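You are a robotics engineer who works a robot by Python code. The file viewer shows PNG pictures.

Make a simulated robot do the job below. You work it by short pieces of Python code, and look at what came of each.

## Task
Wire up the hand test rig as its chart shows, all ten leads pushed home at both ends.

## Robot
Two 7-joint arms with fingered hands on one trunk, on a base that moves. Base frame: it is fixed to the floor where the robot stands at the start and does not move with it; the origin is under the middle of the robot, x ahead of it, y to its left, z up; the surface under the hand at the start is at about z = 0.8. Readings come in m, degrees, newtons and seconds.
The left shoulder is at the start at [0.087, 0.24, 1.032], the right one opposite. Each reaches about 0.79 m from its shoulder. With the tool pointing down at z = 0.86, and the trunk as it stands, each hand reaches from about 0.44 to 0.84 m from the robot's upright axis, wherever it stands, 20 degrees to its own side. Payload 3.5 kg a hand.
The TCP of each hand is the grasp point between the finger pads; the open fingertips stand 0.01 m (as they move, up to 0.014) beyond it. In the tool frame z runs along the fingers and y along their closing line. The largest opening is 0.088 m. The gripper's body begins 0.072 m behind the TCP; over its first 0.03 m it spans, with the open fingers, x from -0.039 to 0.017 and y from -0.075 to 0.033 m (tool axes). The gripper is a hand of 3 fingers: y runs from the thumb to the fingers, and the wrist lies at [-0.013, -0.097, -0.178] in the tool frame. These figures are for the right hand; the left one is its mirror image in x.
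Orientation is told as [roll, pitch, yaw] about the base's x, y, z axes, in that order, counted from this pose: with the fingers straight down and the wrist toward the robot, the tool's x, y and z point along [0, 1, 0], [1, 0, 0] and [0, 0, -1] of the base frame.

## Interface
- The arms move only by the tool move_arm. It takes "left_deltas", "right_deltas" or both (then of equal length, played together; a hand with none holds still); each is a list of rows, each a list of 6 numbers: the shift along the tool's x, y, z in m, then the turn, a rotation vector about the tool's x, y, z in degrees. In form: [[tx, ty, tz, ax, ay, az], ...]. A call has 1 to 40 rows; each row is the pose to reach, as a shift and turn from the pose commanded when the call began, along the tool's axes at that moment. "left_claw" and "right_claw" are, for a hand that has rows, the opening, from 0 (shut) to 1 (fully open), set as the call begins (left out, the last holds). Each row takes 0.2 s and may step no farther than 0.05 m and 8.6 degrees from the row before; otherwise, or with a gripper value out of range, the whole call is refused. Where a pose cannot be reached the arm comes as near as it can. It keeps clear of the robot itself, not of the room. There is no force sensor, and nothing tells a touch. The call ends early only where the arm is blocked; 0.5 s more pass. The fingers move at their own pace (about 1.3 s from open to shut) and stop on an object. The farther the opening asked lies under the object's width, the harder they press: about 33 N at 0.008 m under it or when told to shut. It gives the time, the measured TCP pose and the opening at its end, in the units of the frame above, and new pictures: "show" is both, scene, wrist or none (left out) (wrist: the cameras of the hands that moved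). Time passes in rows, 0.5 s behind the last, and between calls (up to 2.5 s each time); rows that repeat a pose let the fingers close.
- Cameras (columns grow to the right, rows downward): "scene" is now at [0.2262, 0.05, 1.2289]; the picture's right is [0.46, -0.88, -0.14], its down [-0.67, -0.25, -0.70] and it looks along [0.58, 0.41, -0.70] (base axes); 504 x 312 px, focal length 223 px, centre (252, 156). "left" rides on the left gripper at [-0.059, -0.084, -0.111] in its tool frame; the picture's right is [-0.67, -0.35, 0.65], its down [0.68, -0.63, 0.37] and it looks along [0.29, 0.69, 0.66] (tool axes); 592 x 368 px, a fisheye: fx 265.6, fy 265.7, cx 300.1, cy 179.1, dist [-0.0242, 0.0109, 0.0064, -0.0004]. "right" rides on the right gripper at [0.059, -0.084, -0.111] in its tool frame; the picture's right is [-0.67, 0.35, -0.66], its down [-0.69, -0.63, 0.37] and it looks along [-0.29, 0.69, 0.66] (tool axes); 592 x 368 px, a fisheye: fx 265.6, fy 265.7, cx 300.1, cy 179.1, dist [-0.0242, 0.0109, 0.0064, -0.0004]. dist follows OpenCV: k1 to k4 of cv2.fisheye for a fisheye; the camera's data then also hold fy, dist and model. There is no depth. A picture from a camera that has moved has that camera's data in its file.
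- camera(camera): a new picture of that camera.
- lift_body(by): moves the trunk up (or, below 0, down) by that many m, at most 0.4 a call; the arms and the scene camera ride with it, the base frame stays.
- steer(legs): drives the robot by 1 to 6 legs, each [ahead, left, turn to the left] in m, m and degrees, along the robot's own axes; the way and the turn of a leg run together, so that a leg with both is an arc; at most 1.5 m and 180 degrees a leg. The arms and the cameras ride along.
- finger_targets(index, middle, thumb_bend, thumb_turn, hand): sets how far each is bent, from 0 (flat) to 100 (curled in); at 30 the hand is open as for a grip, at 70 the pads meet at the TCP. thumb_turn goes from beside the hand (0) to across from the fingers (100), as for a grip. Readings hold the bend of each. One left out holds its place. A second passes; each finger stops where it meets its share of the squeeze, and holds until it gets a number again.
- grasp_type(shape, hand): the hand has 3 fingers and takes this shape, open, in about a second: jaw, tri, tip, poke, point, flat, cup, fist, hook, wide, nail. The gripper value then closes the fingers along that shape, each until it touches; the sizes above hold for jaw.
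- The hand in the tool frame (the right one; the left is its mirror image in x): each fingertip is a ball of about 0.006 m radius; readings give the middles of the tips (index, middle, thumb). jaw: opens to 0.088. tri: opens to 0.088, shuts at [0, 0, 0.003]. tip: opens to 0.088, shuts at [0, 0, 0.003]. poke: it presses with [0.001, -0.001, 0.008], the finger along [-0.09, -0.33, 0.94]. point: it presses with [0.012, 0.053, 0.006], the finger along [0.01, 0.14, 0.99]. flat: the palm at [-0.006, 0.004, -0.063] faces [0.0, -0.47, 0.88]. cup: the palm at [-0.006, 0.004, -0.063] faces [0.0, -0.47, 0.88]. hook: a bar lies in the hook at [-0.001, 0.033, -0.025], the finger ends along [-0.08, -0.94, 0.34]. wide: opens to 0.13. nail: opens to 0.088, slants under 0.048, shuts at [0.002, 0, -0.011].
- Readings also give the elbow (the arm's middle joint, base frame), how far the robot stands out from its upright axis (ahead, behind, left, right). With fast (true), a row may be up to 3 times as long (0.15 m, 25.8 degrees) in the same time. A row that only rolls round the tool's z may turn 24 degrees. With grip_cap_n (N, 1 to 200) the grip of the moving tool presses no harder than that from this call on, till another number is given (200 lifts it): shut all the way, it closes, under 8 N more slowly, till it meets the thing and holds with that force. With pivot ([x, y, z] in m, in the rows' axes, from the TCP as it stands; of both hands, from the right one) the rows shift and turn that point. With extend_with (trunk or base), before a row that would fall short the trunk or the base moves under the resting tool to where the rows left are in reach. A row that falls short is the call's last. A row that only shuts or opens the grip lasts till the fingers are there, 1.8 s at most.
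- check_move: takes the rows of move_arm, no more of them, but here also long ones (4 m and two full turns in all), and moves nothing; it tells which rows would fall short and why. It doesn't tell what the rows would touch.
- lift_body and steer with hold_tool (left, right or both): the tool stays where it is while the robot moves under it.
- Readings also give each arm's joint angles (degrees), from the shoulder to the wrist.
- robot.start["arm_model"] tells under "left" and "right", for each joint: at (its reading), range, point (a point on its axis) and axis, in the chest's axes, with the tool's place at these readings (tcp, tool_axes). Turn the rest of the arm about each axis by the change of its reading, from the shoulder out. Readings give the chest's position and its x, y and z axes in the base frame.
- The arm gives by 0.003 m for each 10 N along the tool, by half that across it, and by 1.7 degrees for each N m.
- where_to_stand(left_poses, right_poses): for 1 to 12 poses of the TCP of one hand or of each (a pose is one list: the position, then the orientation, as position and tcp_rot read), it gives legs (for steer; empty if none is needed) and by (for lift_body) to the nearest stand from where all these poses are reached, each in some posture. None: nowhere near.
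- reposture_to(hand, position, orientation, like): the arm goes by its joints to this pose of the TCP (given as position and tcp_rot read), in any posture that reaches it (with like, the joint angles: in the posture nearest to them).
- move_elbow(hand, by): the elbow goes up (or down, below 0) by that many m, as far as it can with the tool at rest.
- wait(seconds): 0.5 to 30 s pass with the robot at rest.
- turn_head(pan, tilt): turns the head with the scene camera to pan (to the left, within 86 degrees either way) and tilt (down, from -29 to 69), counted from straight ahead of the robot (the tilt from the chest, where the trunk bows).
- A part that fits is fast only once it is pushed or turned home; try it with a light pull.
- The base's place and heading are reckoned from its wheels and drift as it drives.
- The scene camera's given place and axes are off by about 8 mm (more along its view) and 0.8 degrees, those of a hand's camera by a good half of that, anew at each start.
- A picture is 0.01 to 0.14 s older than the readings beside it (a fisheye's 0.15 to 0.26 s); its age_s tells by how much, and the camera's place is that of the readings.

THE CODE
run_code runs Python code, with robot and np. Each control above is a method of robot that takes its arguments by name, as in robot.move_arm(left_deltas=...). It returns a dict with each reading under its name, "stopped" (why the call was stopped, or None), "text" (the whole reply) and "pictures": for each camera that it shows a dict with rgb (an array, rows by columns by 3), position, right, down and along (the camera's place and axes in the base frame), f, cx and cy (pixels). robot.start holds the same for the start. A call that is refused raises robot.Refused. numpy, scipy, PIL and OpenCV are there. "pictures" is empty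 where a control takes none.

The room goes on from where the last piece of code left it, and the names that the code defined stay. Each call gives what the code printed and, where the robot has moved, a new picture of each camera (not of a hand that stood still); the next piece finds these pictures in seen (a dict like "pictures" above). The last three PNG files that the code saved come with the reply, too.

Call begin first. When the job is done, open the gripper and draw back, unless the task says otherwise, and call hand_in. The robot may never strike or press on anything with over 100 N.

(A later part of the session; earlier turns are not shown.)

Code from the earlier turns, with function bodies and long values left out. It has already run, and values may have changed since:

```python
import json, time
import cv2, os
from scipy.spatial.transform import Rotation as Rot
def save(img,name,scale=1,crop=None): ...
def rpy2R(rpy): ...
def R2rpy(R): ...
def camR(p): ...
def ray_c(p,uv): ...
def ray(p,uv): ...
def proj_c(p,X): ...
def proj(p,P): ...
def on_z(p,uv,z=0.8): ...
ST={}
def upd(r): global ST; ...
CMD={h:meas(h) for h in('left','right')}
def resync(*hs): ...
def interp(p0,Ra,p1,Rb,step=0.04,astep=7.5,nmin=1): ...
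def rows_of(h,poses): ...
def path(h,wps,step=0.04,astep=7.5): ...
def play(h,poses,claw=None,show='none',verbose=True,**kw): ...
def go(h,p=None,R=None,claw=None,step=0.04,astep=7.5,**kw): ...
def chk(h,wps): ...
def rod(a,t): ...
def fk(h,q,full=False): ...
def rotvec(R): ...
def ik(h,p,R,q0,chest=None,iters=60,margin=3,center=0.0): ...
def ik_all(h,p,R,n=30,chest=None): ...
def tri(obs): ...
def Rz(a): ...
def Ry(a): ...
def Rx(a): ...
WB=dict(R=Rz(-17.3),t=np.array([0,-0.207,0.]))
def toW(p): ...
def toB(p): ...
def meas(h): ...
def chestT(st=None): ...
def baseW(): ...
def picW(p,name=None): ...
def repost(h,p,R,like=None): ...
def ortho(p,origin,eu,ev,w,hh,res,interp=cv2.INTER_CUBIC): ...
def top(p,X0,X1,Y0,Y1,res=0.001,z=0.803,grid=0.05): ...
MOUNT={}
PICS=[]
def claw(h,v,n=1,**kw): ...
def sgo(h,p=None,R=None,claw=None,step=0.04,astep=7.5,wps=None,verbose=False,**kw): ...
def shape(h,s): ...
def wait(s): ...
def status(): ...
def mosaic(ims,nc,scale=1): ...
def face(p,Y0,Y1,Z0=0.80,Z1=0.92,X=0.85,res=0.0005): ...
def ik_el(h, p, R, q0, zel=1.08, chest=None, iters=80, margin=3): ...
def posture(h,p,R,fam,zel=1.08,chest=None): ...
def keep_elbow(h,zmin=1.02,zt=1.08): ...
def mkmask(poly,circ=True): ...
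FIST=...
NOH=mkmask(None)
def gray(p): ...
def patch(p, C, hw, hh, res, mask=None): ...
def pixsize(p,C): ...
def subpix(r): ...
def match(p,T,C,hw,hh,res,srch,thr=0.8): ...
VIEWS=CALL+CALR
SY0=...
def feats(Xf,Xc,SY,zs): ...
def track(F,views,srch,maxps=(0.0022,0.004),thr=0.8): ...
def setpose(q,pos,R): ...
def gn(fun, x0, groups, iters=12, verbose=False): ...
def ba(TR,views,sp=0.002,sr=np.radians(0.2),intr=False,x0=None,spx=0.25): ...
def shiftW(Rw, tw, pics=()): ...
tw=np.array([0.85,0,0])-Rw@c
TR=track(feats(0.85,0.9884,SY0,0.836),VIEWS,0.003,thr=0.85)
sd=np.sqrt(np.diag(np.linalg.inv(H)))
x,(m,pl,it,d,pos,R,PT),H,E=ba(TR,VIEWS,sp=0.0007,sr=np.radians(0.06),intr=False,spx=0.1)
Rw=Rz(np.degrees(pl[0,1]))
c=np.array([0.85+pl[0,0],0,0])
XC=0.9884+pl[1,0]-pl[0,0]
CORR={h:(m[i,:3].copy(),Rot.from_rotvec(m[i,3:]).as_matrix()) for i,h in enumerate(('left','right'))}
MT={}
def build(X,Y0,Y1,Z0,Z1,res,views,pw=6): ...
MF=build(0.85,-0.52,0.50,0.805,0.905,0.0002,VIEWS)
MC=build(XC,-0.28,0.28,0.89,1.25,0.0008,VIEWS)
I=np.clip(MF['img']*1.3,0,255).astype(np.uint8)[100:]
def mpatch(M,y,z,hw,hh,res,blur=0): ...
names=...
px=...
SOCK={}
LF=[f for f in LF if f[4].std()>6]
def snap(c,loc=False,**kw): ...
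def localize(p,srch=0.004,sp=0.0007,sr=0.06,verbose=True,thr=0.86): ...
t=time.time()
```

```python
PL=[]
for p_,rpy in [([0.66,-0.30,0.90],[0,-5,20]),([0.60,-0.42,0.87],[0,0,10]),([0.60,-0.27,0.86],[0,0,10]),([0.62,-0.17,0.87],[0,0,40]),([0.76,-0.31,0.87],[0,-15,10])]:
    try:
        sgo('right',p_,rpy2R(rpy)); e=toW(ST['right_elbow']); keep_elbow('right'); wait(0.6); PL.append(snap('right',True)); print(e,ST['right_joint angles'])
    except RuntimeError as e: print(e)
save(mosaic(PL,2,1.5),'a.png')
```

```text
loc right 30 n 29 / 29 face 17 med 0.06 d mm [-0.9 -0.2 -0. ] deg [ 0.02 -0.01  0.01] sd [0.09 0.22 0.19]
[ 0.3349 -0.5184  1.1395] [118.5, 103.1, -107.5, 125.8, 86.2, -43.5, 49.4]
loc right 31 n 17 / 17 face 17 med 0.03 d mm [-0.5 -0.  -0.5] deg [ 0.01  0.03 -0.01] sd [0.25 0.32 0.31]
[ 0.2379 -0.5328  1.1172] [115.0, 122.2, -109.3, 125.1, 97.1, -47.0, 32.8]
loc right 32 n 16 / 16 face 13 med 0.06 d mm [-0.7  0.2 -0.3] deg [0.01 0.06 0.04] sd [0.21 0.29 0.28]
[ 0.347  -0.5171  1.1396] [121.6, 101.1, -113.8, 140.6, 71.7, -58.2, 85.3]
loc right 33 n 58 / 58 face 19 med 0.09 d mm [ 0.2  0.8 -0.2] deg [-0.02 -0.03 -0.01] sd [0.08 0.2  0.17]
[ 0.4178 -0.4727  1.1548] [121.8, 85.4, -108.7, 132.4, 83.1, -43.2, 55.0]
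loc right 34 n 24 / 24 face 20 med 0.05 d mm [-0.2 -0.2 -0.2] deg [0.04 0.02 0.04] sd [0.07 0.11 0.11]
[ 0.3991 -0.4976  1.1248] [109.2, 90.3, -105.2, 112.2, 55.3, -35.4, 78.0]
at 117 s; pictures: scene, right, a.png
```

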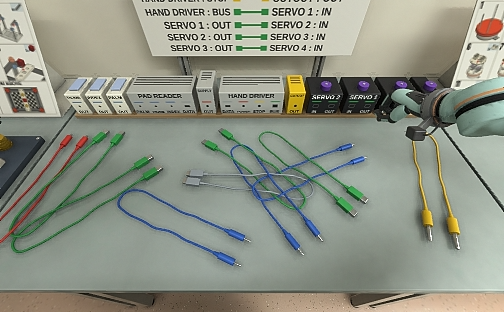

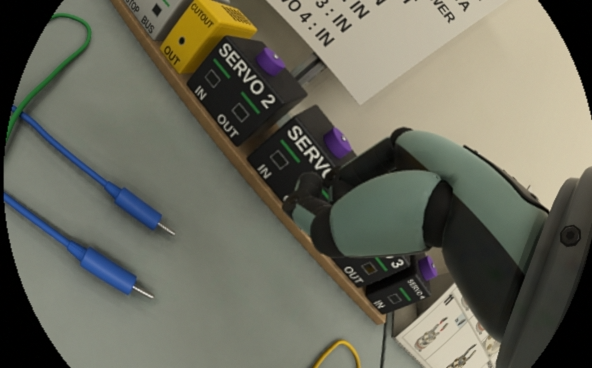

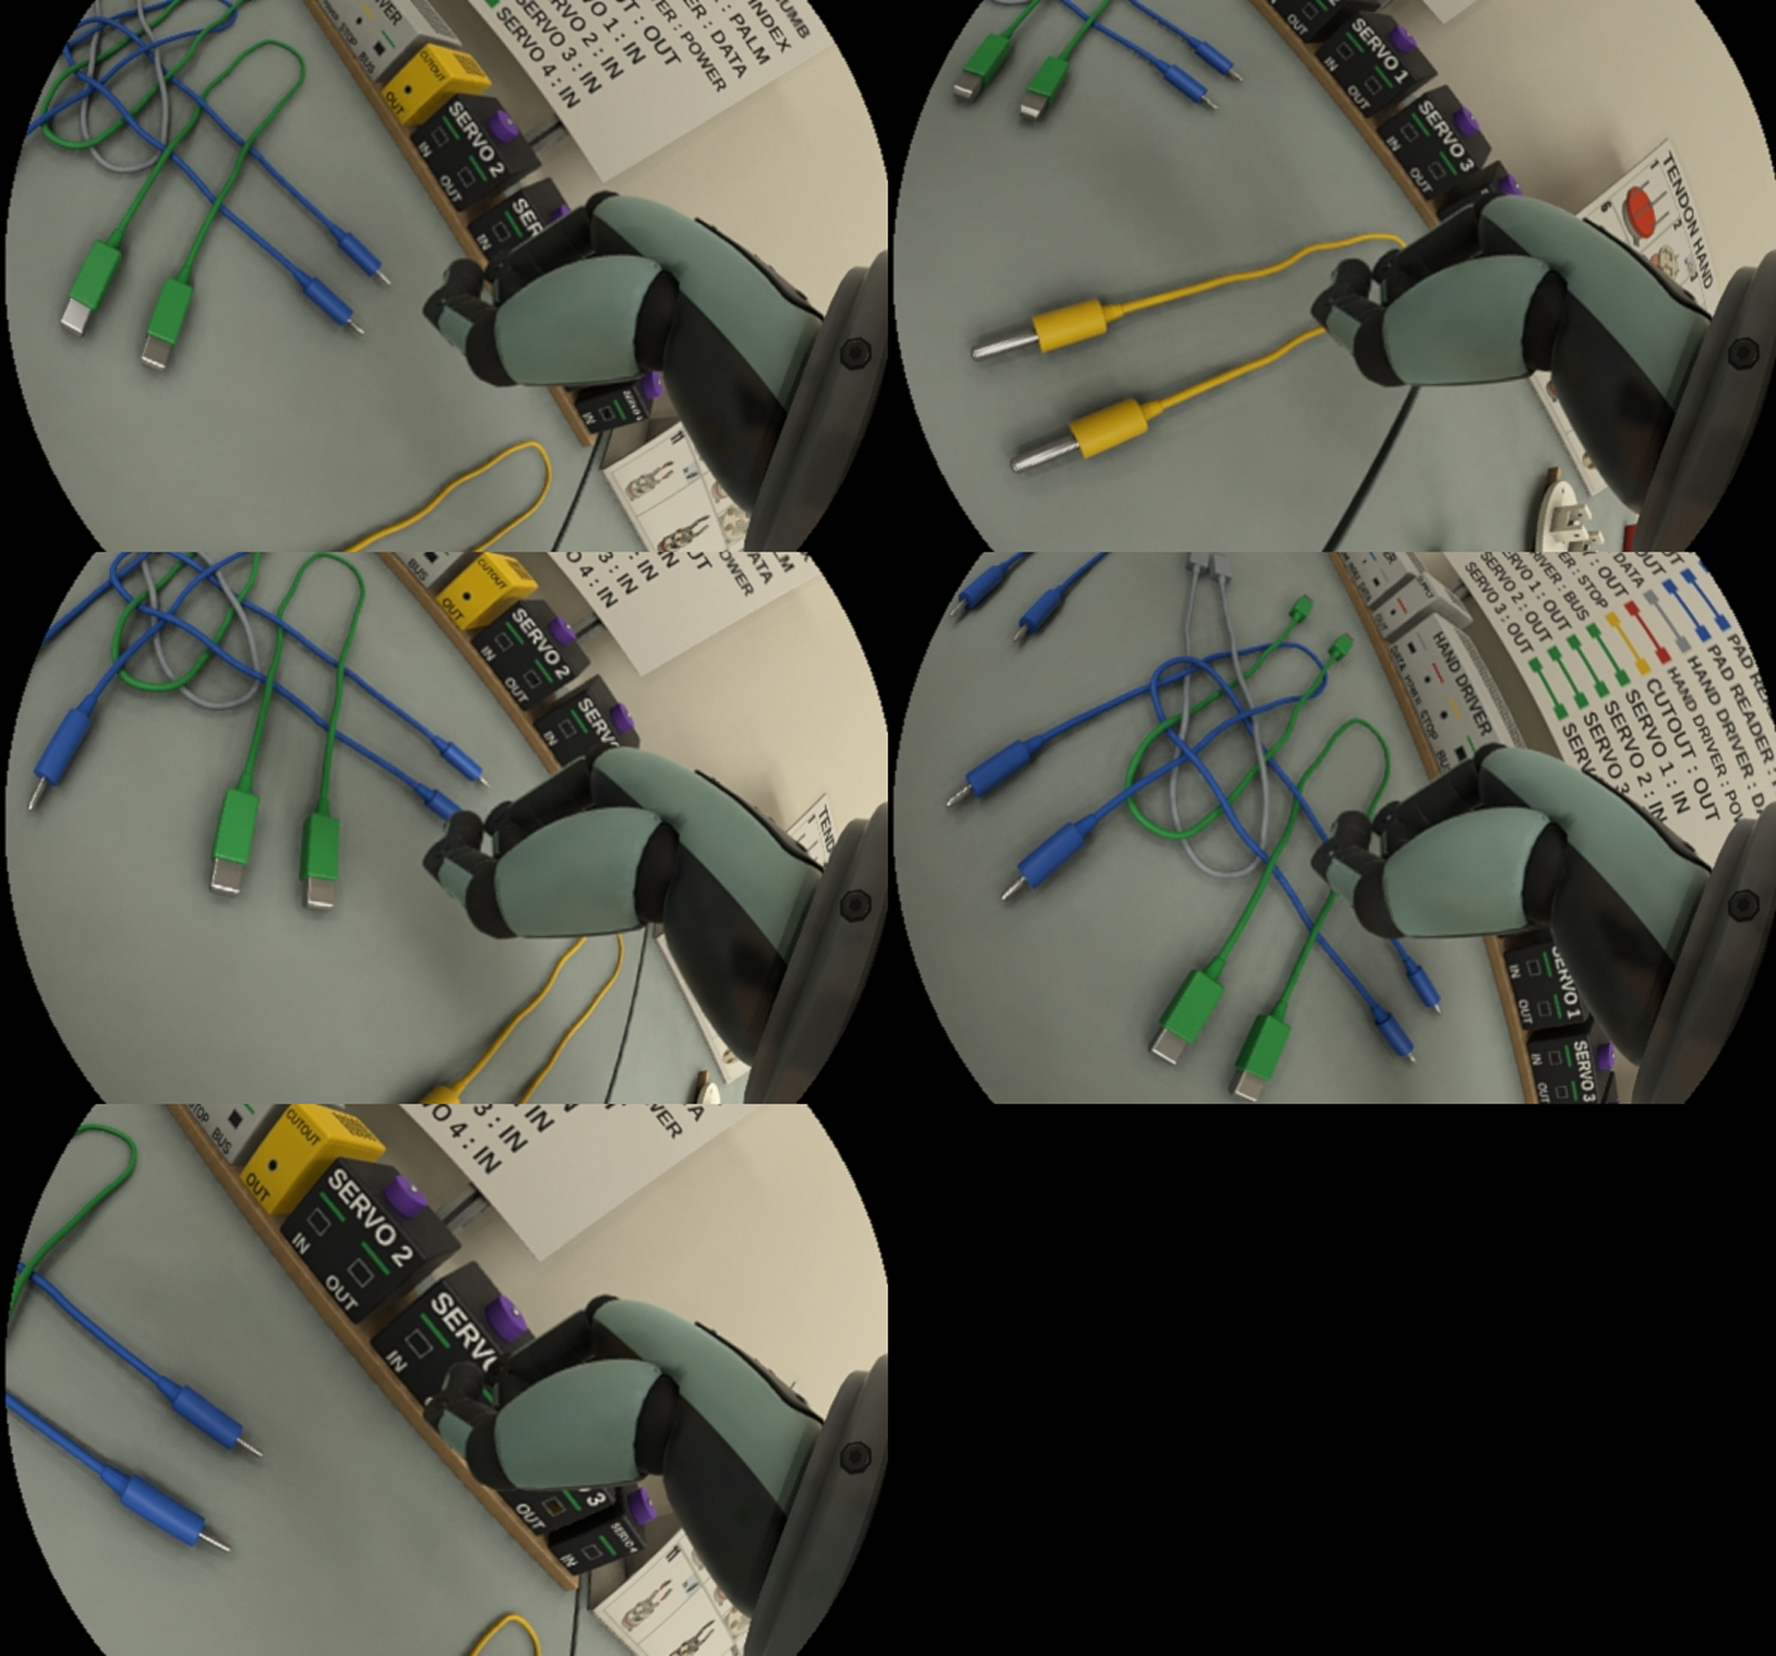

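```python
def vcam(p,C,half=0.035,res=0.00015,up=(0,0,1),xdir=None,halfv=None):
    C=np.array(C,float); a=C-p['position']; d=np.linalg.norm(a); a=a/d
    if xdir is not None: r=np.array(xdir,float); r=r-a*(r@a)
    else: r=np.cross(a,up)
    r/=np.linalg.norm(r); dn=np.cross(a,r)
    n=int(half/res); m=int((halfv or half)/res); f=d/res
    v=dict(position=p['position'],right=r,down=dn,along=a,f=f,cx=n,cy=m,res=res,name=p.get('name'),id=p.get('id'))
    U,V=np.meshgrid(np.arange(2*n+1)-n,np.arange(2*m+1)-m)
    D=a+np.outer(U.ravel()/f,r)+np.outer(V.ravel()/f,dn)
    uv=proj(p,p['position']+D).reshape(2*m+1,2*n+1,2).astype(np.float32)
    v['f32']=cv2.remap(p['rgb'].astype(np.float32),uv[...,0],uv[...,1],cv2.INTER_LANCZOS4)
    v['rgb']=np.clip(v['f32'],0,255).astype(np.uint8)
    v['ok']=cv2.remap(p.get('mask',NOH) if p.get('model')=='fisheye' else np.full(p['rgb'].shape[:2],255,np.uint8),uv[...,0],uv[...,1],cv2.INTER_NEAREST)>0
    v['ps']=d/p['f']
    return v
def brighten(im,g=0.75): return (255*(im/255.)**g).astype(np.uint8)
def dirv(phi): return np.array([np.cos(np.radians(phi)),np.sin(np.radians(phi)),0])
ims=[]
for i,uv,phi in [(1,((1075-888)/1.5,325/1.5),165),(1,((1110-888)/1.5,425/1.5),165),(2,(237/1.5,(825-552)/1.5),-140),(3,((1197-888)/1.5,(1005-552)/1.5),-140),(0,(168/1.5,310/1.5),-140),(4,(162/1.5,(1510-1104)/1.5),-70),(3,((1050-888)/1.5,(853-552)/1.5),-150),(4,(208/1.5,(1417-1104)/1.5),-70)]:
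    C=on_z(PL[i],uv,0.807)[0]; print(C)
    ims.append(brighten(vcam(PL[i],C,0.05,0.000125,xdir=dirv(phi),halfv=0.018)['rgb']))
save(mosaic(ims,2),'a.png')
print(tri([(PL[0],(363/1.5,333/1.5)),(PL[1],((1217-888)/1.5,109/1.5)),(PL[3],((1414-888)/1.5,(1060-552)/1.5)),(PL[4],(230/1.5,(1550-1104)/1.5))]))
```

```text
[ 0.5514 -0.3502  0.807 ]
[ 0.5357 -0.3904  0.807 ]
[ 0.5802 -0.1953  0.807 ]
[ 0.5813 -0.1961  0.807 ]
[ 0.606  -0.2243  0.807 ]
[ 0.6924 -0.2562  0.807 ]
[ 0.5308 -0.1229  0.807 ]
[ 0.7338 -0.2392  0.807 ]
(array([ 0.7038, -0.2826,  0.805 ]), [array([-0.2, -0.3]), array([-0.,  0.]), array([-0.3,  1. ]), array([ 0.2, -1.5])])
at 117 s; pictures: a.png
```

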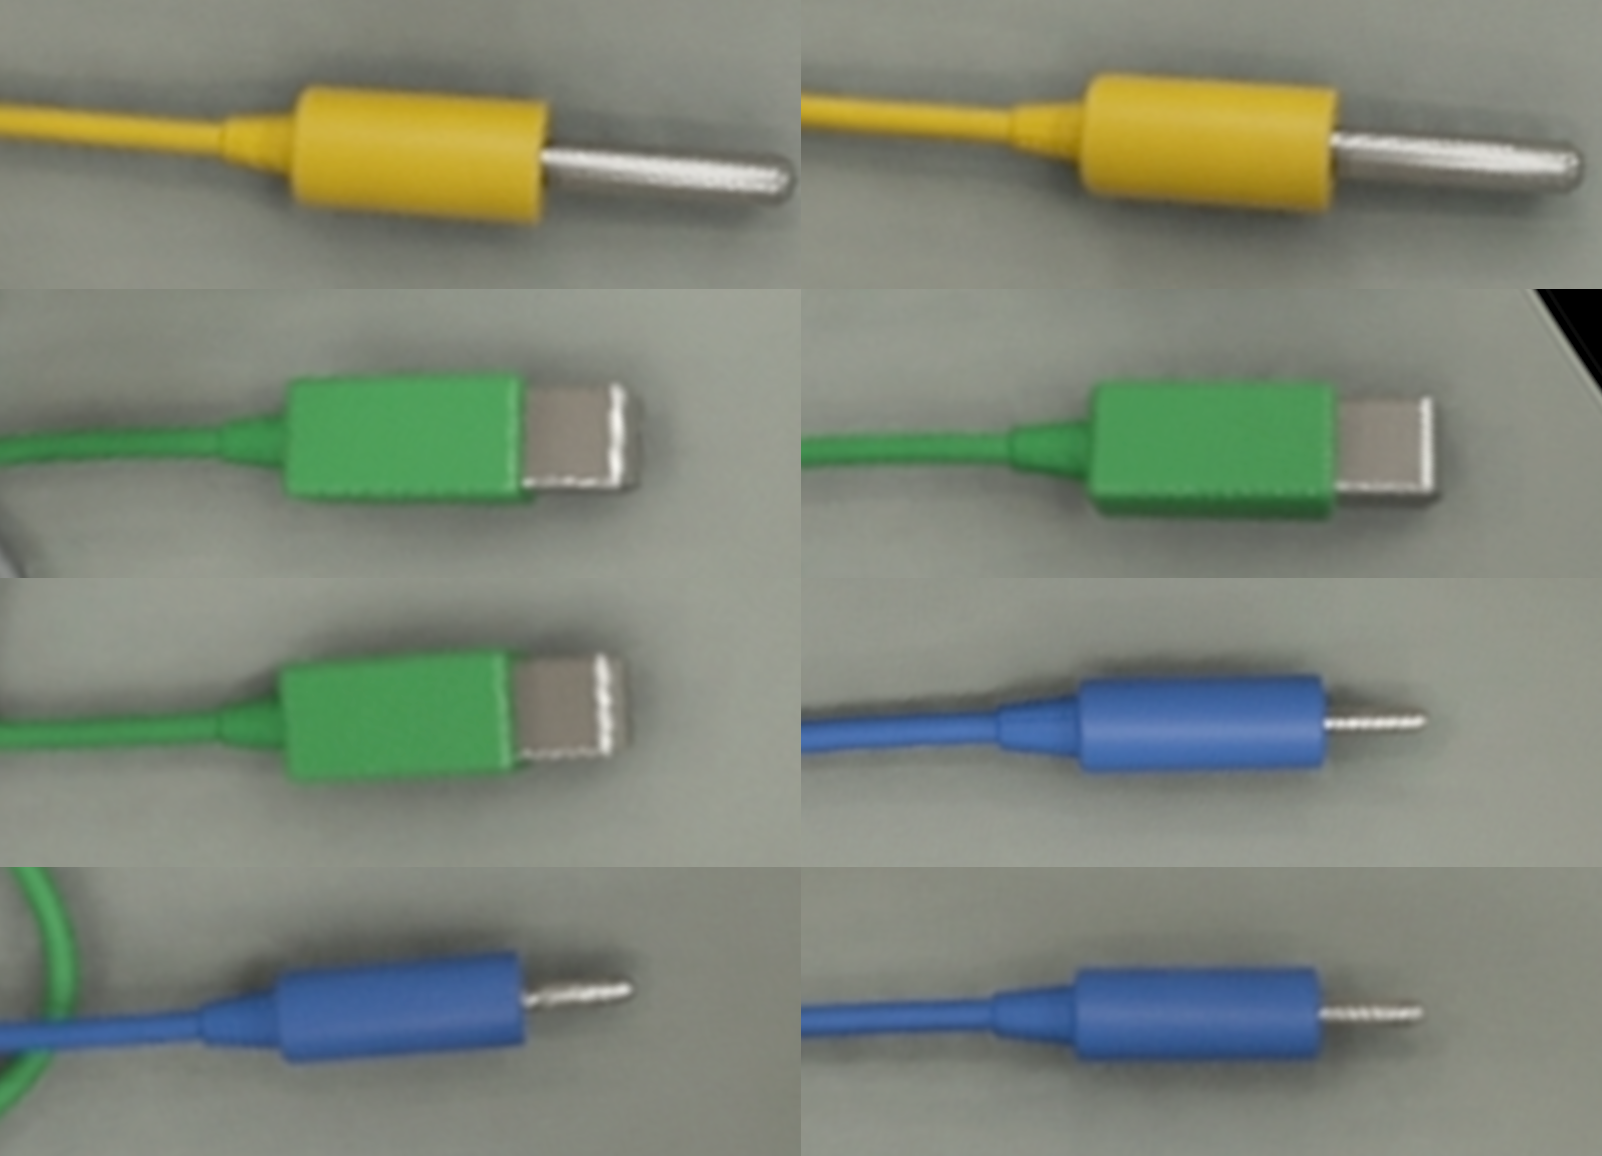

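```python
from scipy.spatial import ConvexHull
from scipy.ndimage import map_coordinates, gaussian_filter1d
DIM={'blue':dict(box=False,L=0.030,W=0.0115,H=0.0115,Lt=0.013,Wt=0.0035,Ht=0.0035,Lr=0.010,r0=0.0033,r1=0.0023),
     'yellow':dict(box=False,L=0.030,W=0.0145,H=0.0145,Lt=0.030,Wt=0.00635,Ht=0.00635,Lr=0.010,r0=0.0033,r1=0.0023),
     'red':dict(box=False,L=0.030,W=0.0135,H=0.0135,Lt=0.010,Wt=0.0055,Ht=0.0055,Lr=0.010,r0=0.0033,r1=0.0023),
     'green':dict(box=True,L=0.030,W=0.015,H=0.011,Lt=0.013,Wt=0.012,Ht=0.008,Lr=0.010,r0=0.0033,r1=0.0023),
     'grey':dict(box=True,L=0.030,W=0.016,H=0.008,Lt=0.012,Wt=0.012,Ht=0.0045,Lr=0.010,r0=0.0033,r1=0.0023)}
CH={'blue':[-.6,-.4,1],'yellow':[.6,.4,-1],'red':[1,-.5,-.5],'green':[-.6,1,-.4],'grey':[-.6,-.4,1]}
_a=np.arange(24)*np.pi/12
def ring(x,ry,rz): return np.stack([np.full(24,x),ry*np.cos(_a),rz*np.sin(_a)],1)
def rrect(x,w,h,c):
    pts=[]
    for sy,sz,a0 in((1,1,0),(-1,1,90),(-1,-1,180),(1,-1,270)):
        for a in (0,45,90): pts.append([x,sy*(w/2-c)+c*np.cos(np.radians(a0+a)),sz*(h/2-c)+c*np.sin(np.radians(a0+a))])
    return np.array(pts)
def prims(D):
    c=0.0008
    if D['box']:
        body=np.vstack([rrect(0,D['W']-1.2*c,D['H']-1.2*c,c/2),rrect(-0.6*c,D['W'],D['H'],c),rrect(-D['L']+0.6*c,D['W'],D['H'],c),rrect(-D['L'],D['W']-1.2*c,D['H']-1.2*c,c/2)])
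        tip=np.vstack([rrect(0,D['Wt'],D['Ht'],0.0004),rrect(D['Lt'],D['Wt'],D['Ht'],0.0004)])
    else:
        r=D['W']/2; rt=D['Wt']/2
        body=np.vstack([ring(0,r-0.6*c,r-0.6*c),ring(-0.6*c,r,r),ring(-D['L']+0.6*c,r,r),ring(-D['L'],r-0.6*c,r-0.6*c)])
        tip=np.vstack([ring(0,rt,rt),ring(D['Lt']-0.6*rt,rt,rt),ring(D['Lt'],rt*0.5,rt*0.5)])
    rel=np.vstack([ring(-D['L'],D['r0'],D['r0']),ring(-D['L']-D['Lr'],D['r1'],D['r1'])])
    return [body,tip,rel]
def inpoly(poly,u):
    cnt=poly.astype(np.float32).reshape(-1,1,2)
    return np.array([cv2.pointPolygonTest(cnt,(float(a),float(b)),True) for a,b in u])
def contour(v,D,p,R,which=(0,2),sp=0.0008):
    PR=prims(D); U=[proj(v,p+X@R.T) for X in PR]; HL=[ConvexHull(u).vertices for u in U]
    front=(v['position']-p)@R[:,0]>0; rear=(v['position']-p)@R[:,0]<-D['L']
    out=[]
    for k in which:
        hv=HL[k]; u=U[k]; carry=0; step=sp/v['res']; S=[]
        for a,b in zip(hv,np.roll(hv,-1)):
            e=u[b]-u[a]; l=np.linalg.norm(e)
            if l<1e-6: continue
            n=np.array([e[1],-e[0]])/l; s=carry
            while s<l:
                if not(k==2 and (a>=24)==(b>=24)): S.append((k,a,b,s/l,*(u[a]+e*s/l),*n))
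                s+=step
            carry=s-l
        if not S: continue
        S=np.array(S); keep=np.ones(len(S),bool); mg=0.0009/v['res']
        if k==0:
            keep&=inpoly(U[2][HL[2]],S[:,4:6])<-mg
            if front: keep&=inpoly(U[1][HL[1]],S[:,4:6])<-mg
        else: keep&=inpoly(U[0][HL[0]],S[:,4:6])<-mg
        out.append(S[keep])
    return np.vstack(out),[u[h] for u,h in zip(U,HL)]
def pts3(S,D):
    PR=prims(D); X=np.zeros((len(S),3))
    for k in range(3):
        m=S[:,0]==k
        if m.any(): X[m]=PR[k][S[m,1].astype(int)]*(1-S[m,3:4])+PR[k][S[m,2].astype(int)]*S[m,3:4]
    return X
def occluded(v,X,sph):
    if sph is None or len(sph)==0: return np.zeros(len(X),bool)
    d=X-v['position']; r=np.linalg.norm(d,axis=1); d=d/r[:,None]
    c=sph[:,:3]-v['position']; t=d@c.T; q2=(c*c).sum(1)[None]-t*t
    R2=sph[:,3][None]**2
    return ((q2<R2)&(t-np.sqrt(np.maximum(R2-q2,0))<r[:,None]+0.001)&(t>0)).any(1)
def edges(v,S,col,srch):
    res=v['res']; ps=max(v['ps'],0.0004); k=int(srch/res); g=int(round(1.7*ps/res)); t=np.arange(-k-g,k+g+1)
    uu=S[:,None,4:6]+t[None,:,None]*S[:,None,6:8]
    im=np.stack([map_coordinates(v['f32'][...,c],[uu[...,1],uu[...,0]],order=1,mode='nearest') for c in range(3)],-1)
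    ok=map_coordinates(v['ok'].astype(np.uint8),[S[:,5],S[:,4]],order=0,mode='constant')>0
    f=im@np.array(CH[col]); off=np.zeros(len(S)); wt=np.zeros(len(S))
    gr=-gaussian_filter1d(f,0.6*ps/res,axis=1,order=1)
    if col=='grey':
        G=gaussian_filter1d(im,0.5*ps/res,axis=1,order=1); gl=np.abs(G.mean(-1)); gr=0.3*gl+1.5*np.maximum(gr,0)
    gr=gr*np.exp(-0.5*(t/(1.2*k))**2)
    for i in range(len(S)):
        if not ok[i]: continue
        if S[i,0]==1:
            G=np.linalg.norm(gaussian_filter1d(im[i],0.5*ps/res,axis=0,order=1),axis=1); j=g+np.argmax((G*np.exp(-0.5*(t/(0.8*k))**2))[g:-g])
            if j in(g,len(t)-g-1) or G[j]*ps/res<10: continue
            off[i]=t[j]+0.5*(G[j-1]-G[j+1])/min(G[j-1]-2*G[j]+G[j+1],-1e-6)*(G[j]>=max(G[j-1],G[j+1])); wt[i]=0.5; continue
        j=g+np.argmax(gr[i,g:-g]); a=f[i,j-g]; b=f[i,j+g]
        if j in(g,len(t)-g-1): continue
        if col=='grey':
            if gr[i,j]*ps/res<2.5: continue
            off[i]=t[j]; wt[i]=0.7; continue
        if a-b<9 or a<12: continue
        seg=np.clip((f[i,j-g:j+g+1]-b)/(a-b),0,1); off[i]=t[j-g]+seg.sum()-0.5; wt[i]=min(1,(a-b)/30)
    return off,wt
def fitplug(col,obs,p,R,dims=(),sp=(0.005,0.005,0.005),sr=(10,10,10),srch=(0.004,0.002,0.0012,0.0008),which=(0,2),draw=True,verbose=True,D=None,half=0.045,res=0.00015,prior=None):
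    # obs: list of (picture, (Rf,tf) pose of the carrying frame in W or None, occluding spheres or None); p,R are in the carrying frame
    D=dict(D or DIM[col]); p0,R0_=(np.array(p,float),R.copy()) if prior is None else prior
    p=np.array(p,float)
    obs=[(o,None,None) if isinstance(o,dict) else o for o in obs]
    FR=[(np.eye(3),np.zeros(3)) if o[1] is None else o[1] for o in obs]
    V=[vcam(o[0],F[0]@(p+R[:,0]*(D['Lt']-D['L']-D['Lr'])/2)+F[1],half,res,xdir=F[0]@R[:,0],halfv=0.02) for o,F in zip(obs,FR)]
    sr=np.radians(sr).copy()
    if not D['box']: sr[0]=1e-4
    for s in srch:
        M=[]
        for v,o,F in zip(V,obs,FR):
            S,_=contour(v,D,F[0]@p+F[1],F[0]@R,which)
            X=(pts3(S,D)@R.T+p)@F[0].T+F[1]; S=S[~occluded(v,X,o[2])]
            off,wt=edges(v,S,col,s) if len(S) else (np.zeros(0),np.zeros(0)); m=wt>0
            M.append((S[m],S[m,4:6]+off[m,None]*S[m,6:8],wt[m]))
        def un(x):
            D2=dict(D)
            for k,val in zip(dims,x[6:]): D2[k]=D[k]+val
            if not D['box']: D2['H']=D2['W']
            return p+x[:3],R@Rot.from_rotvec(x[3:6]).as_matrix(),D2
        def rep(x):
            pp,RR,D2=un(x); out=[]
            for v,F,(S,u,w) in zip(V,FR,M):
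                if len(S)==0: out.append(np.zeros(0)); continue
                X=(pts3(S,D2)@RR.T+pp)@F[0].T+F[1]; out.append(((proj(v,X)-u)*S[:,6:8]).sum(1)*v['res'])
            return out
        sig=max(s/8,0.00012)
        def fun(x):
            pp,RR,_=un(x); e=np.concatenate(rep(x))/np.concatenate([np.full(len(m[0]),sig*max(1,v['ps']/0.0006)) for m,v in zip(M,V)])
            e=np.sign(e)*np.sqrt(np.log1p(e*e/2)*2)*np.concatenate([m[2] for m in M])*0.5
            return np.r_[e,(pp-p0)/np.array(sp),rotvec(R0_.T@RR)/sr,x[6:]/0.003]
        x,H=gn(fun,np.zeros(6+len(dims)),None,6); E=rep(x); p,R,D=un(x)
    sd=np.sqrt(np.diag(np.linalg.inv(H))); ims=[]
    if draw:
        for v,F,(S,u,w),e in zip(V,FR,M,E):
            im=brighten(v['rgb']).copy(); _,HL=contour(v,D,F[0]@p+F[1],F[0]@R)
            o=im.copy()
            for hl in HL: cv2.polylines(o,[(hl*16).astype(np.int32)],True,(255,0,255),1,cv2.LINE_AA,4)
            im=cv2.addWeighted(im,0.45,o,0.55,0)
            for uu,ee in zip(u,e): cv2.circle(im,tuple(np.round(uu).astype(int)),1,(255,255,255) if abs(ee)<0.0003 else (255,80,0),-1)
            cv2.putText(im,'%s %s'%(v['name'],v['id']),(5,14),0,0.45,(255,255,255),1); ims.append(im)
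    ninl=[int((np.abs(e)<0.0003).sum()) for e in E]
    if verbose: print('fit',col,'p',p,'ypr',Rot.from_matrix(R).as_euler('ZYX',degrees=True).round(1),'sd mm',(sd[:3]*1e3).round(2),'deg',np.degrees(sd[3:6]).round(2),'inl',ninl,'of',[len(e) for e in E],{k:round(D[k]*1e3,2) for k in dims})
    return dict(p=p,R=R,D=D,ims=ims,sd=sd,ninl=ninl,n=[len(e) for e in E],col=col)
def tablefit(col,pics,x,y,phi,z=None,**kw):
    D=DIM[col]; z=ZT+D['H']/2 if z is None else z
    p=np.array([x,y,z])+dirv(phi)*D['L']/2
    return fitplug(col,pics,p,Rz(phi),**kw)
ZT=0.8
t=time.time()
f1=tablefit('blue',[PL[0],PL[1],PL[4]],0.6924,-0.2562,-69,dims=('L','W','r0','r1'))
f2=tablefit('green',[PL[0],PL[1],PL[2],PL[3]],0.5802,-0.1953,-139,dims=('L','W','H','r0','r1'))
f3=tablefit('green',[PL[0],PL[1],PL[2],PL[3]],0.606,-0.2243,-138,dims=('L','W','H','r0','r1'))
f4=tablefit('blue',[PL[2],PL[3]],0.5308,-0.1229,-147,dims=('L','W','r0','r1'))
print(time.time()-t)
save(mosaic(f1['ims']+f2['ims']+f3['ims']+f4['ims'],3),'a.png')
```

```text
fit blue p [ 0.6974 -0.2702  0.8075] ypr [-68.8   0.1   0. ] sd mm [0.08 0.06 0.15] deg [0.01 0.38 0.22] inl [112, 99, 115] of [112, 103, 115] {'L': np.float64(29.46), 'W': np.float64(11.18), 'r0': np.float64(3.78), 'r1': np.float64(2.48)}
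fit green p [ 0.5673 -0.205   0.8118] ypr [-138.8    0.    -5.3] sd mm [0.4  0.36 0.17] deg [1.34 0.47 0.13] inl [94, 41, 92, 76] of [96, 71, 92, 99] {'L': np.float64(28.79), 'W': np.float64(14.5), 'H': np.float64(4.16), 'r0': np.float64(3.25), 'r1': np.float64(2.34)}
fit green p [ 0.5952 -0.2348  0.8076] ypr [-137.2   -0.3   -5.6] sd mm [0.19 0.17 0.15] deg [0.61 0.37 0.17] inl [93, 54, 92, 102] of [96, 76, 94, 102] {'L': np.float64(28.73), 'W': np.float64(14.27), 'H': np.float64(10.81), 'r0': np.float64(3.8), 'r1': np.float64(2.29)}
fit blue p [ 0.5183 -0.1317  0.8057] ypr [-146.7    6.7    0. ] sd mm [0.08 0.12 0.32] deg [0.02 0.85 0.29] inl [102, 105] of [102, 105] {'L': np.float64(29.66), 'W': np.float64(11.47), 'r0': np.float64(3.88), 'r1': np.float64(2.51)}
3.155224323272705
at 117 s; pictures: a.png
```

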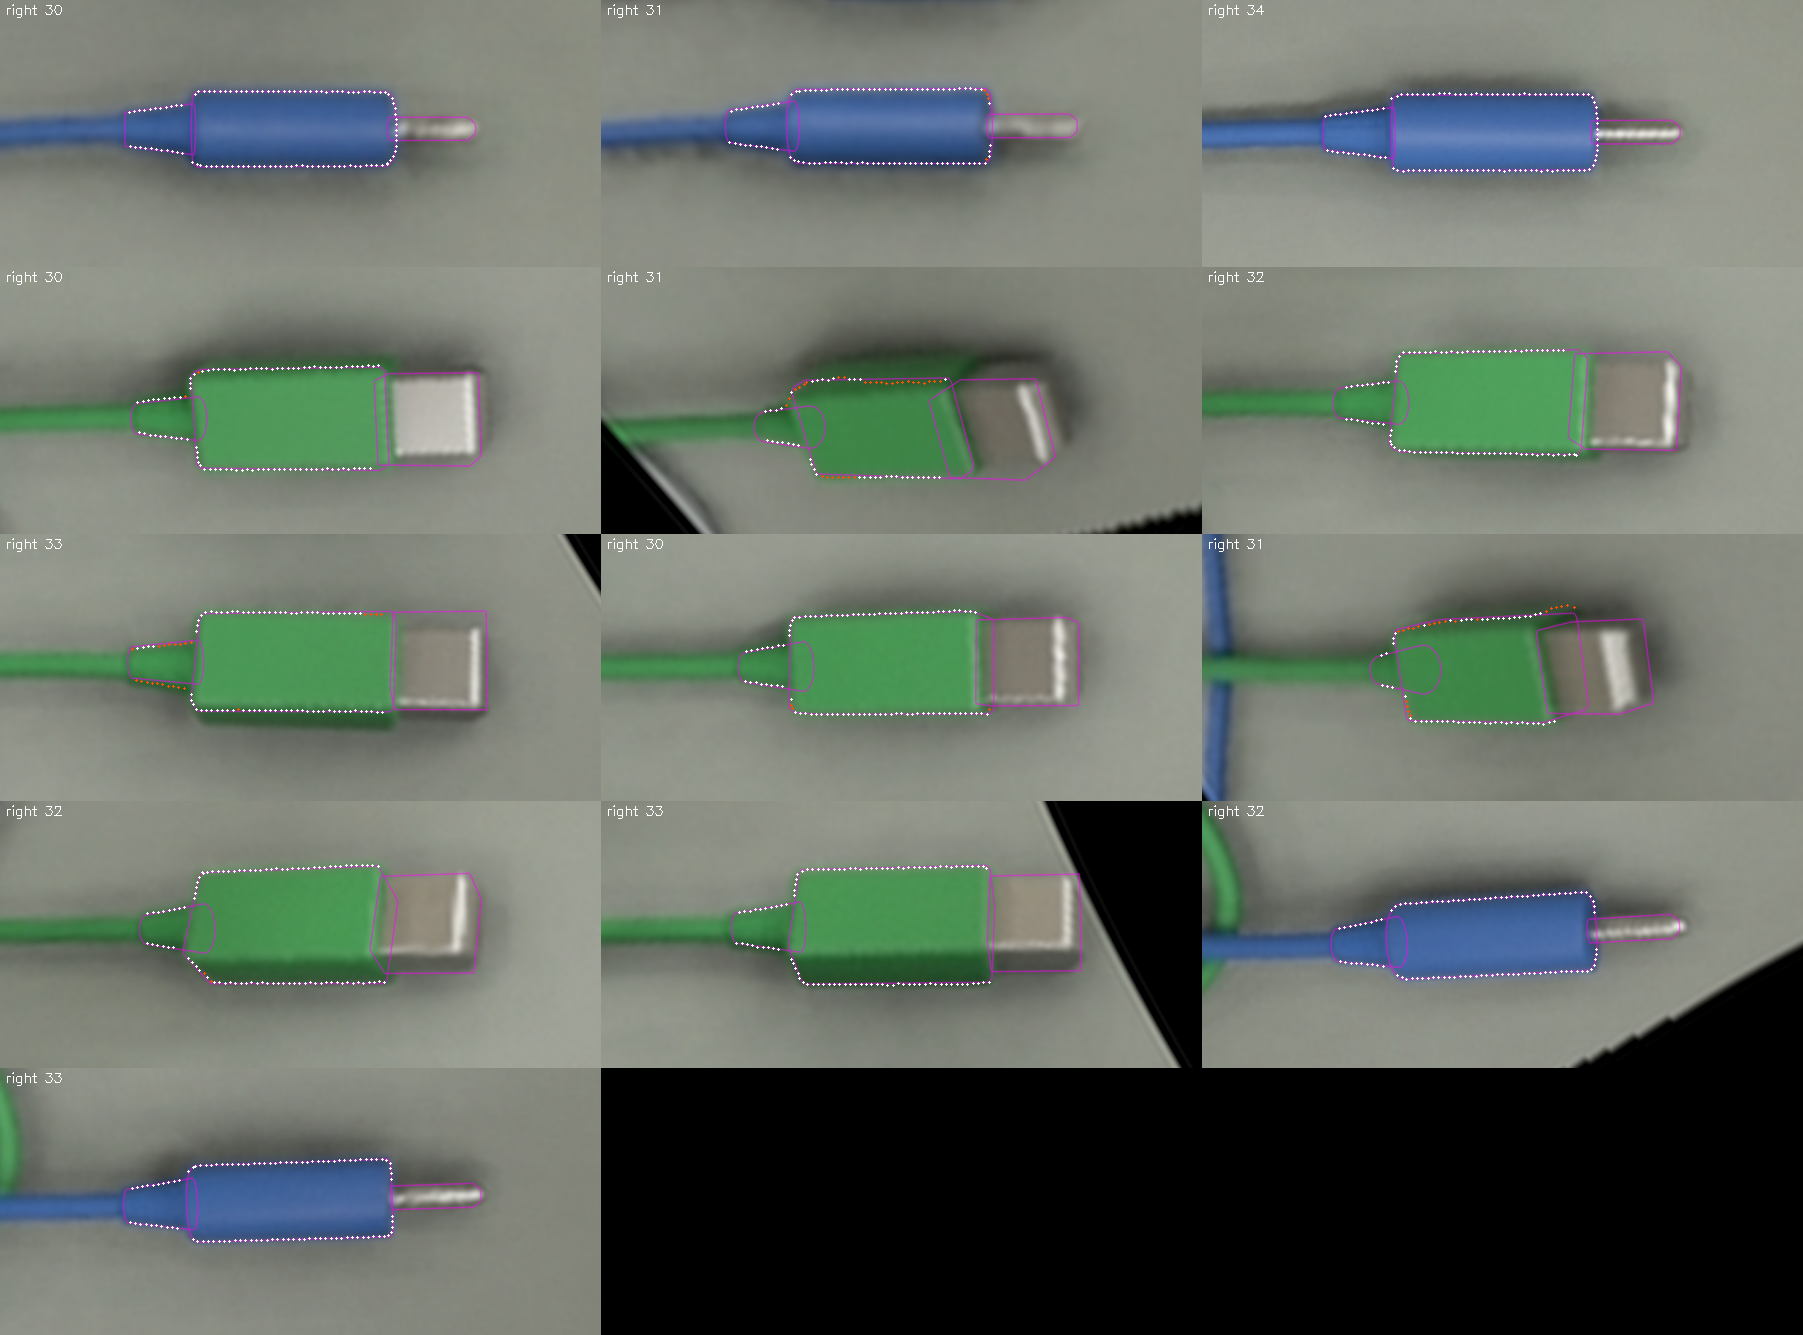

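```python
def edges(v,S,col,srch):
    res=v['res']; ps=max(v['ps'],0.0004); k=int(srch/res); g=int(round(1.6*ps/res)); t=np.arange(-k-2*g,k+2*g+1); G2=2*g
    uu=S[:,None,4:6]+t[None,:,None]*S[:,None,6:8]
    im=np.stack([map_coordinates(v['f32'][...,c],[uu[...,1],uu[...,0]],order=1,mode='nearest') for c in range(3)],-1)
    ok=map_coordinates(v['ok'].astype(np.uint8),[S[:,5],S[:,4]],order=0,mode='constant')>0
    f=(im@np.array(CH[col]))/(im.max(-1)+15); off=np.zeros(len(S)); wt=np.zeros(len(S))
    if col!='grey': f=np.clip(f,0.0,0.45)
    gr=-gaussian_filter1d(f,0.6*ps/res,axis=1,order=1)
    if col=='grey':
        G=gaussian_filter1d(im,0.5*ps/res,axis=1,order=1); gl=np.abs(G.mean(-1)); gr=0.3*gl+150*np.maximum(gr,0)
    gr=gr*np.exp(-0.5*(t/(1.2*k))**2)
    for i in range(len(S)):
        if not ok[i]: continue
        if S[i,0]==1:
            G=np.linalg.norm(gaussian_filter1d(im[i],0.5*ps/res,axis=0,order=1),axis=1); j=G2+np.argmax((G*np.exp(-0.5*(t/(0.8*k))**2))[G2:-G2])
            if j in(G2,len(t)-G2-1) or G[j]*ps/res<10: continue
            off[i]=t[j]; wt[i]=0.5; continue
        j=G2+np.argmax(gr[i,G2:-G2])
        if j in(G2,len(t)-G2-1): continue
        if col=='grey':
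            if gr[i,j]*ps/res<2.5: continue
            off[i]=t[j]; wt[i]=0.7; continue
        if f[i,j-g]-f[i,j+g]<0.12: continue
        for _ in range(2):
            a=im[i,j-g]; b=im[i,j+g]; d=a-b; c=np.array(CH[col]); d2=d+1.0*c*(d@c)
            al=np.clip(((im[i,j-g:j+g+1]-b)@d2)/max(d@d2,1e-6),0,1); o=t[j-g]+al.sum()-0.5
            j=int(np.clip(round(o-t[0]),g,len(t)-g-1))
        off[i]=o; wt[i]=min(1,np.linalg.norm(d)/35)
    return off,wt
ZT=0.802
for k in DIM: DIM[k].update(r0=0.0038,r1=0.0025)
DIM['green'].update(L=0.029)
f1=tablefit('blue',[PL[0],PL[1],PL[4]],0.6924,-0.2562,-69,dims=('L','W','r0','r1'))
f2=tablefit('green',[PL[0],PL[1],PL[2],PL[3]],0.5802,-0.1953,-139,dims=('L','W','H','r0','r1'))
f3=tablefit('green',[PL[0],PL[1],PL[2],PL[3]],0.606,-0.2243,-138,dims=('L','W','H','r0','r1'))
f4=tablefit('blue',[PL[2],PL[3]],0.5308,-0.1229,-147,dims=('L','W','r0','r1'))
f5=tablefit('yellow',[PL[1]],0.5514,-0.3502,162,dims=('L','W','r0','r1'),sp=(0.005,0.005,0.0002),sr=(1,0.5,10))
save(mosaic(f2['ims']+f3['ims'][1:]+f1['ims'][2:]+f5['ims'],3),'a.png')
```

```text
fit blue p [ 0.6976 -0.2702  0.8069] ypr [-68.6   0.4   0. ] sd mm [0.09 0.06 0.16] deg [0.01 0.4  0.23] inl [110, 101, 115] of [113, 103, 115] {'L': np.float64(29.78), 'W': np.float64(11.66), 'r0': np.float64(3.94), 'r1': np.float64(2.66)}
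fit green p [ 0.5671 -0.2049  0.8068] ypr [-138.9    5.4   -0.6] sd mm [0.13 0.12 0.15] deg [0.39 0.39 0.11] inl [98, 60, 86, 94] of [98, 82, 97, 104] {'L': np.float64(28.7), 'W': np.float64(14.25), 'H': np.float64(12.86), 'r0': np.float64(4.16), 'r1': np.float64(2.83)}
fit green p [ 0.5954 -0.2348  0.807 ] ypr [-137.1   -0.3   -2. ] sd mm [0.17 0.16 0.16] deg [0.68 0.39 0.16] inl [94, 53, 85, 98] of [98, 76, 94, 103] {'L': np.float64(28.83), 'W': np.float64(14.79), 'H': np.float64(10.88), 'r0': np.float64(3.89), 'r1': np.float64(2.84)}
fit blue p [ 0.5182 -0.1316  0.8054] ypr [-146.7    6.7    0. ] sd mm [0.1  0.13 0.36] deg [0.02 0.93 0.31] inl [98, 105] of [101, 105] {'L': np.float64(29.86), 'W': np.float64(11.73), 'r0': np.float64(4.0), 'r1': np.float64(2.64)}
fit yellow p [ 0.5346 -0.3439  0.8092] ypr [160.8  -0.    0. ] sd mm [0.11 0.07 0.2 ] deg [0.01 0.49 0.18] inl [106] of [106] {'L': np.float64(29.7), 'W': np.float64(14.66), 'r0': np.float64(4.11), 'r1': np.float64(2.63)}
at 117 s; pictures: a.png
```

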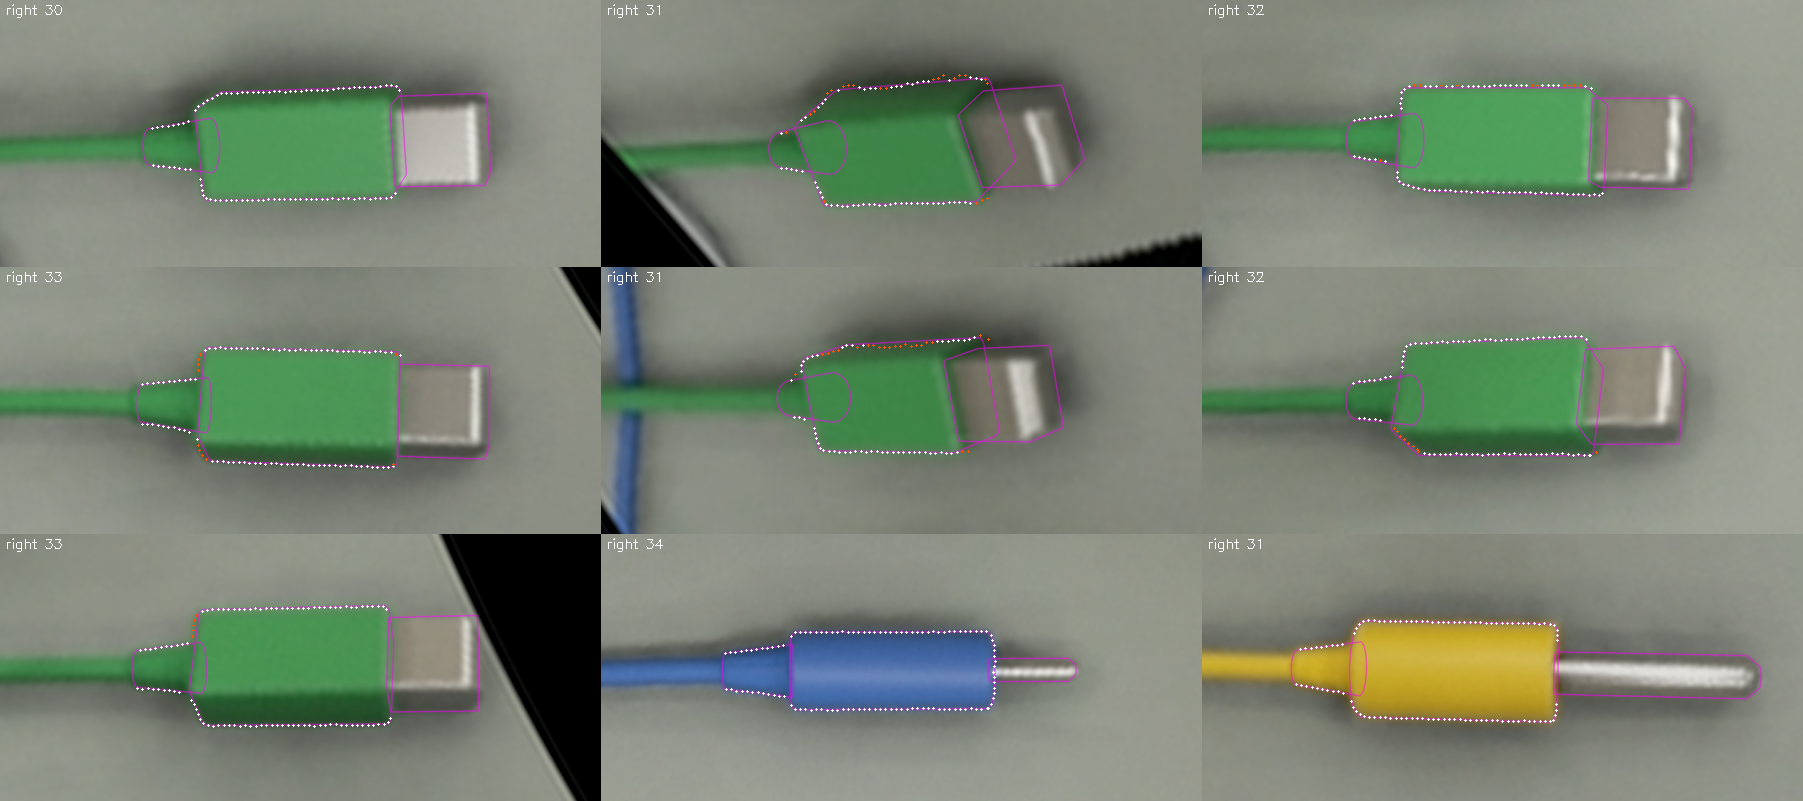

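```python
DIM['blue'].update(L=0.0298,W=0.0116,H=0.0116); DIM['yellow'].update(L=0.0298,W=0.0145,H=0.0145); DIM['red'].update(L=0.0298,W=0.0136,H=0.0136)
DIM['green'].update(L=0.0289,W=0.0148,H=0.0111,Wt=0.0117); DIM['grey'].update(W=0.015,H=0.0075)
for k in DIM: DIM[k].update(r0=0.004,r1=0.0026)
sgo('right',[0.66,-0.2,0.97],rpy2R([0,-5,10])); shape('right','jaw')
sgo('right',[0.66,0.0,0.95],rpy2R([0,0,20]),claw=0.17); keep_elbow('right')
sgo('left',[0.70,0.13,0.93],rpy2R([0,-35,-35])); keep_elbow('left'); wait(0.6); status()
a=snap('left',True); b=snap('right',True)
def tipsW(h,T=None):
    p,R=T or meas(h); return np.array(ST[h+'_fingertips'])@R.T+p
def tcp_from(pic):
    h=pic['name']; Rt=camR(pic)@MT[h][1].T
    return pic['position']-Rt@MT[h][0],Rt
def drawsph(v,im,sph,col=(255,255,0)):
    for s in sph:
        u=proj(v,s[:3])[0]; cv2.circle(im,(int(u[0]*16),int(u[1]*16)),int(16*s[3]*v['f']/np.linalg.norm(s[:3]-v['position'])),col,1,cv2.LINE_AA,4)
    return im
ims=[]
for pic in(a,b):
    v=vcam(pic,meas('right')[0]+[0,0,0.025],0.06,0.00015); ims.append(drawsph(v,brighten(v['rgb']),np.c_[tipsW('right'),[0.006]*3]))
save(mosaic(ims,2),'a.png'); print(ST['right_fingertips'],ST['right_bend'])
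for q in PL: print(((tcp_from(q)[0]-q['cmd']['right'][0])*1e3).round(1),np.degrees(rotvec(tcp_from(q)[1]@q['cmd']['right'][1].T)).round(2))
```

```text
low elbow left [0.4012 0.4496 0.8929]
left [0.7012 0.1321 0.9303] [  0.1 -35.1 -35.1] cmderr [1.2 2.1 0.3] w 0.0 fist q [86.8, 85.0, -72.9, 129.4, 26.9, -33.6, 88.6] elb [0.408 0.486 1.076]
right [ 0.6588 -0.0018  0.9492] [ 0.2  0.2 20. ] cmderr [-1.2 -1.8 -0.8] w 0.0126 jaw q [135.0, 50.8, -99.3, 113.2, 97.5, -68.3, 98.0] elb [ 0.504 -0.315  1.212]
base [ 0.1402 -0.0064  0.6937] chest [ 0.1982 -0.0078  1.0372] t 125.8
loc left 35 n 79 / 79 face 26 med 0.11 d mm [ 0.9 -0.5 -0.9] deg [-0.04  0.07 -0.03] sd [0.08 0.11 0.12]
loc right 36 n 52 / 55 face 12 med 0.07 d mm [ 0.5 -0.  -0.4] deg [-0.03  0.    0.08] sd [0.06 0.18 0.27]
[[0.0054, 0.0133, 0.0044], [-0.0087, 0.0137, 0.0033], [0.0001, -0.0145, 0.0025]] [63.0, 63.0, 64.0, 100.0]
[-0.5 -0.5 -3. ] [-0.02  0.1   0.08]
[-0.2  0.9  2.4] [ 0.13  0.03 -0.02]
[-0.1  2.6  0.5] [ 0.09 -0.03  0.02]
[-2.9  1.1  0.7] [ 0.05  0.04 -0.09]
[-2.3  1.8 -0.2] [ 0.04 -0.11 -0.03]
at 126 s; pictures: scene, right, left, a.png
```

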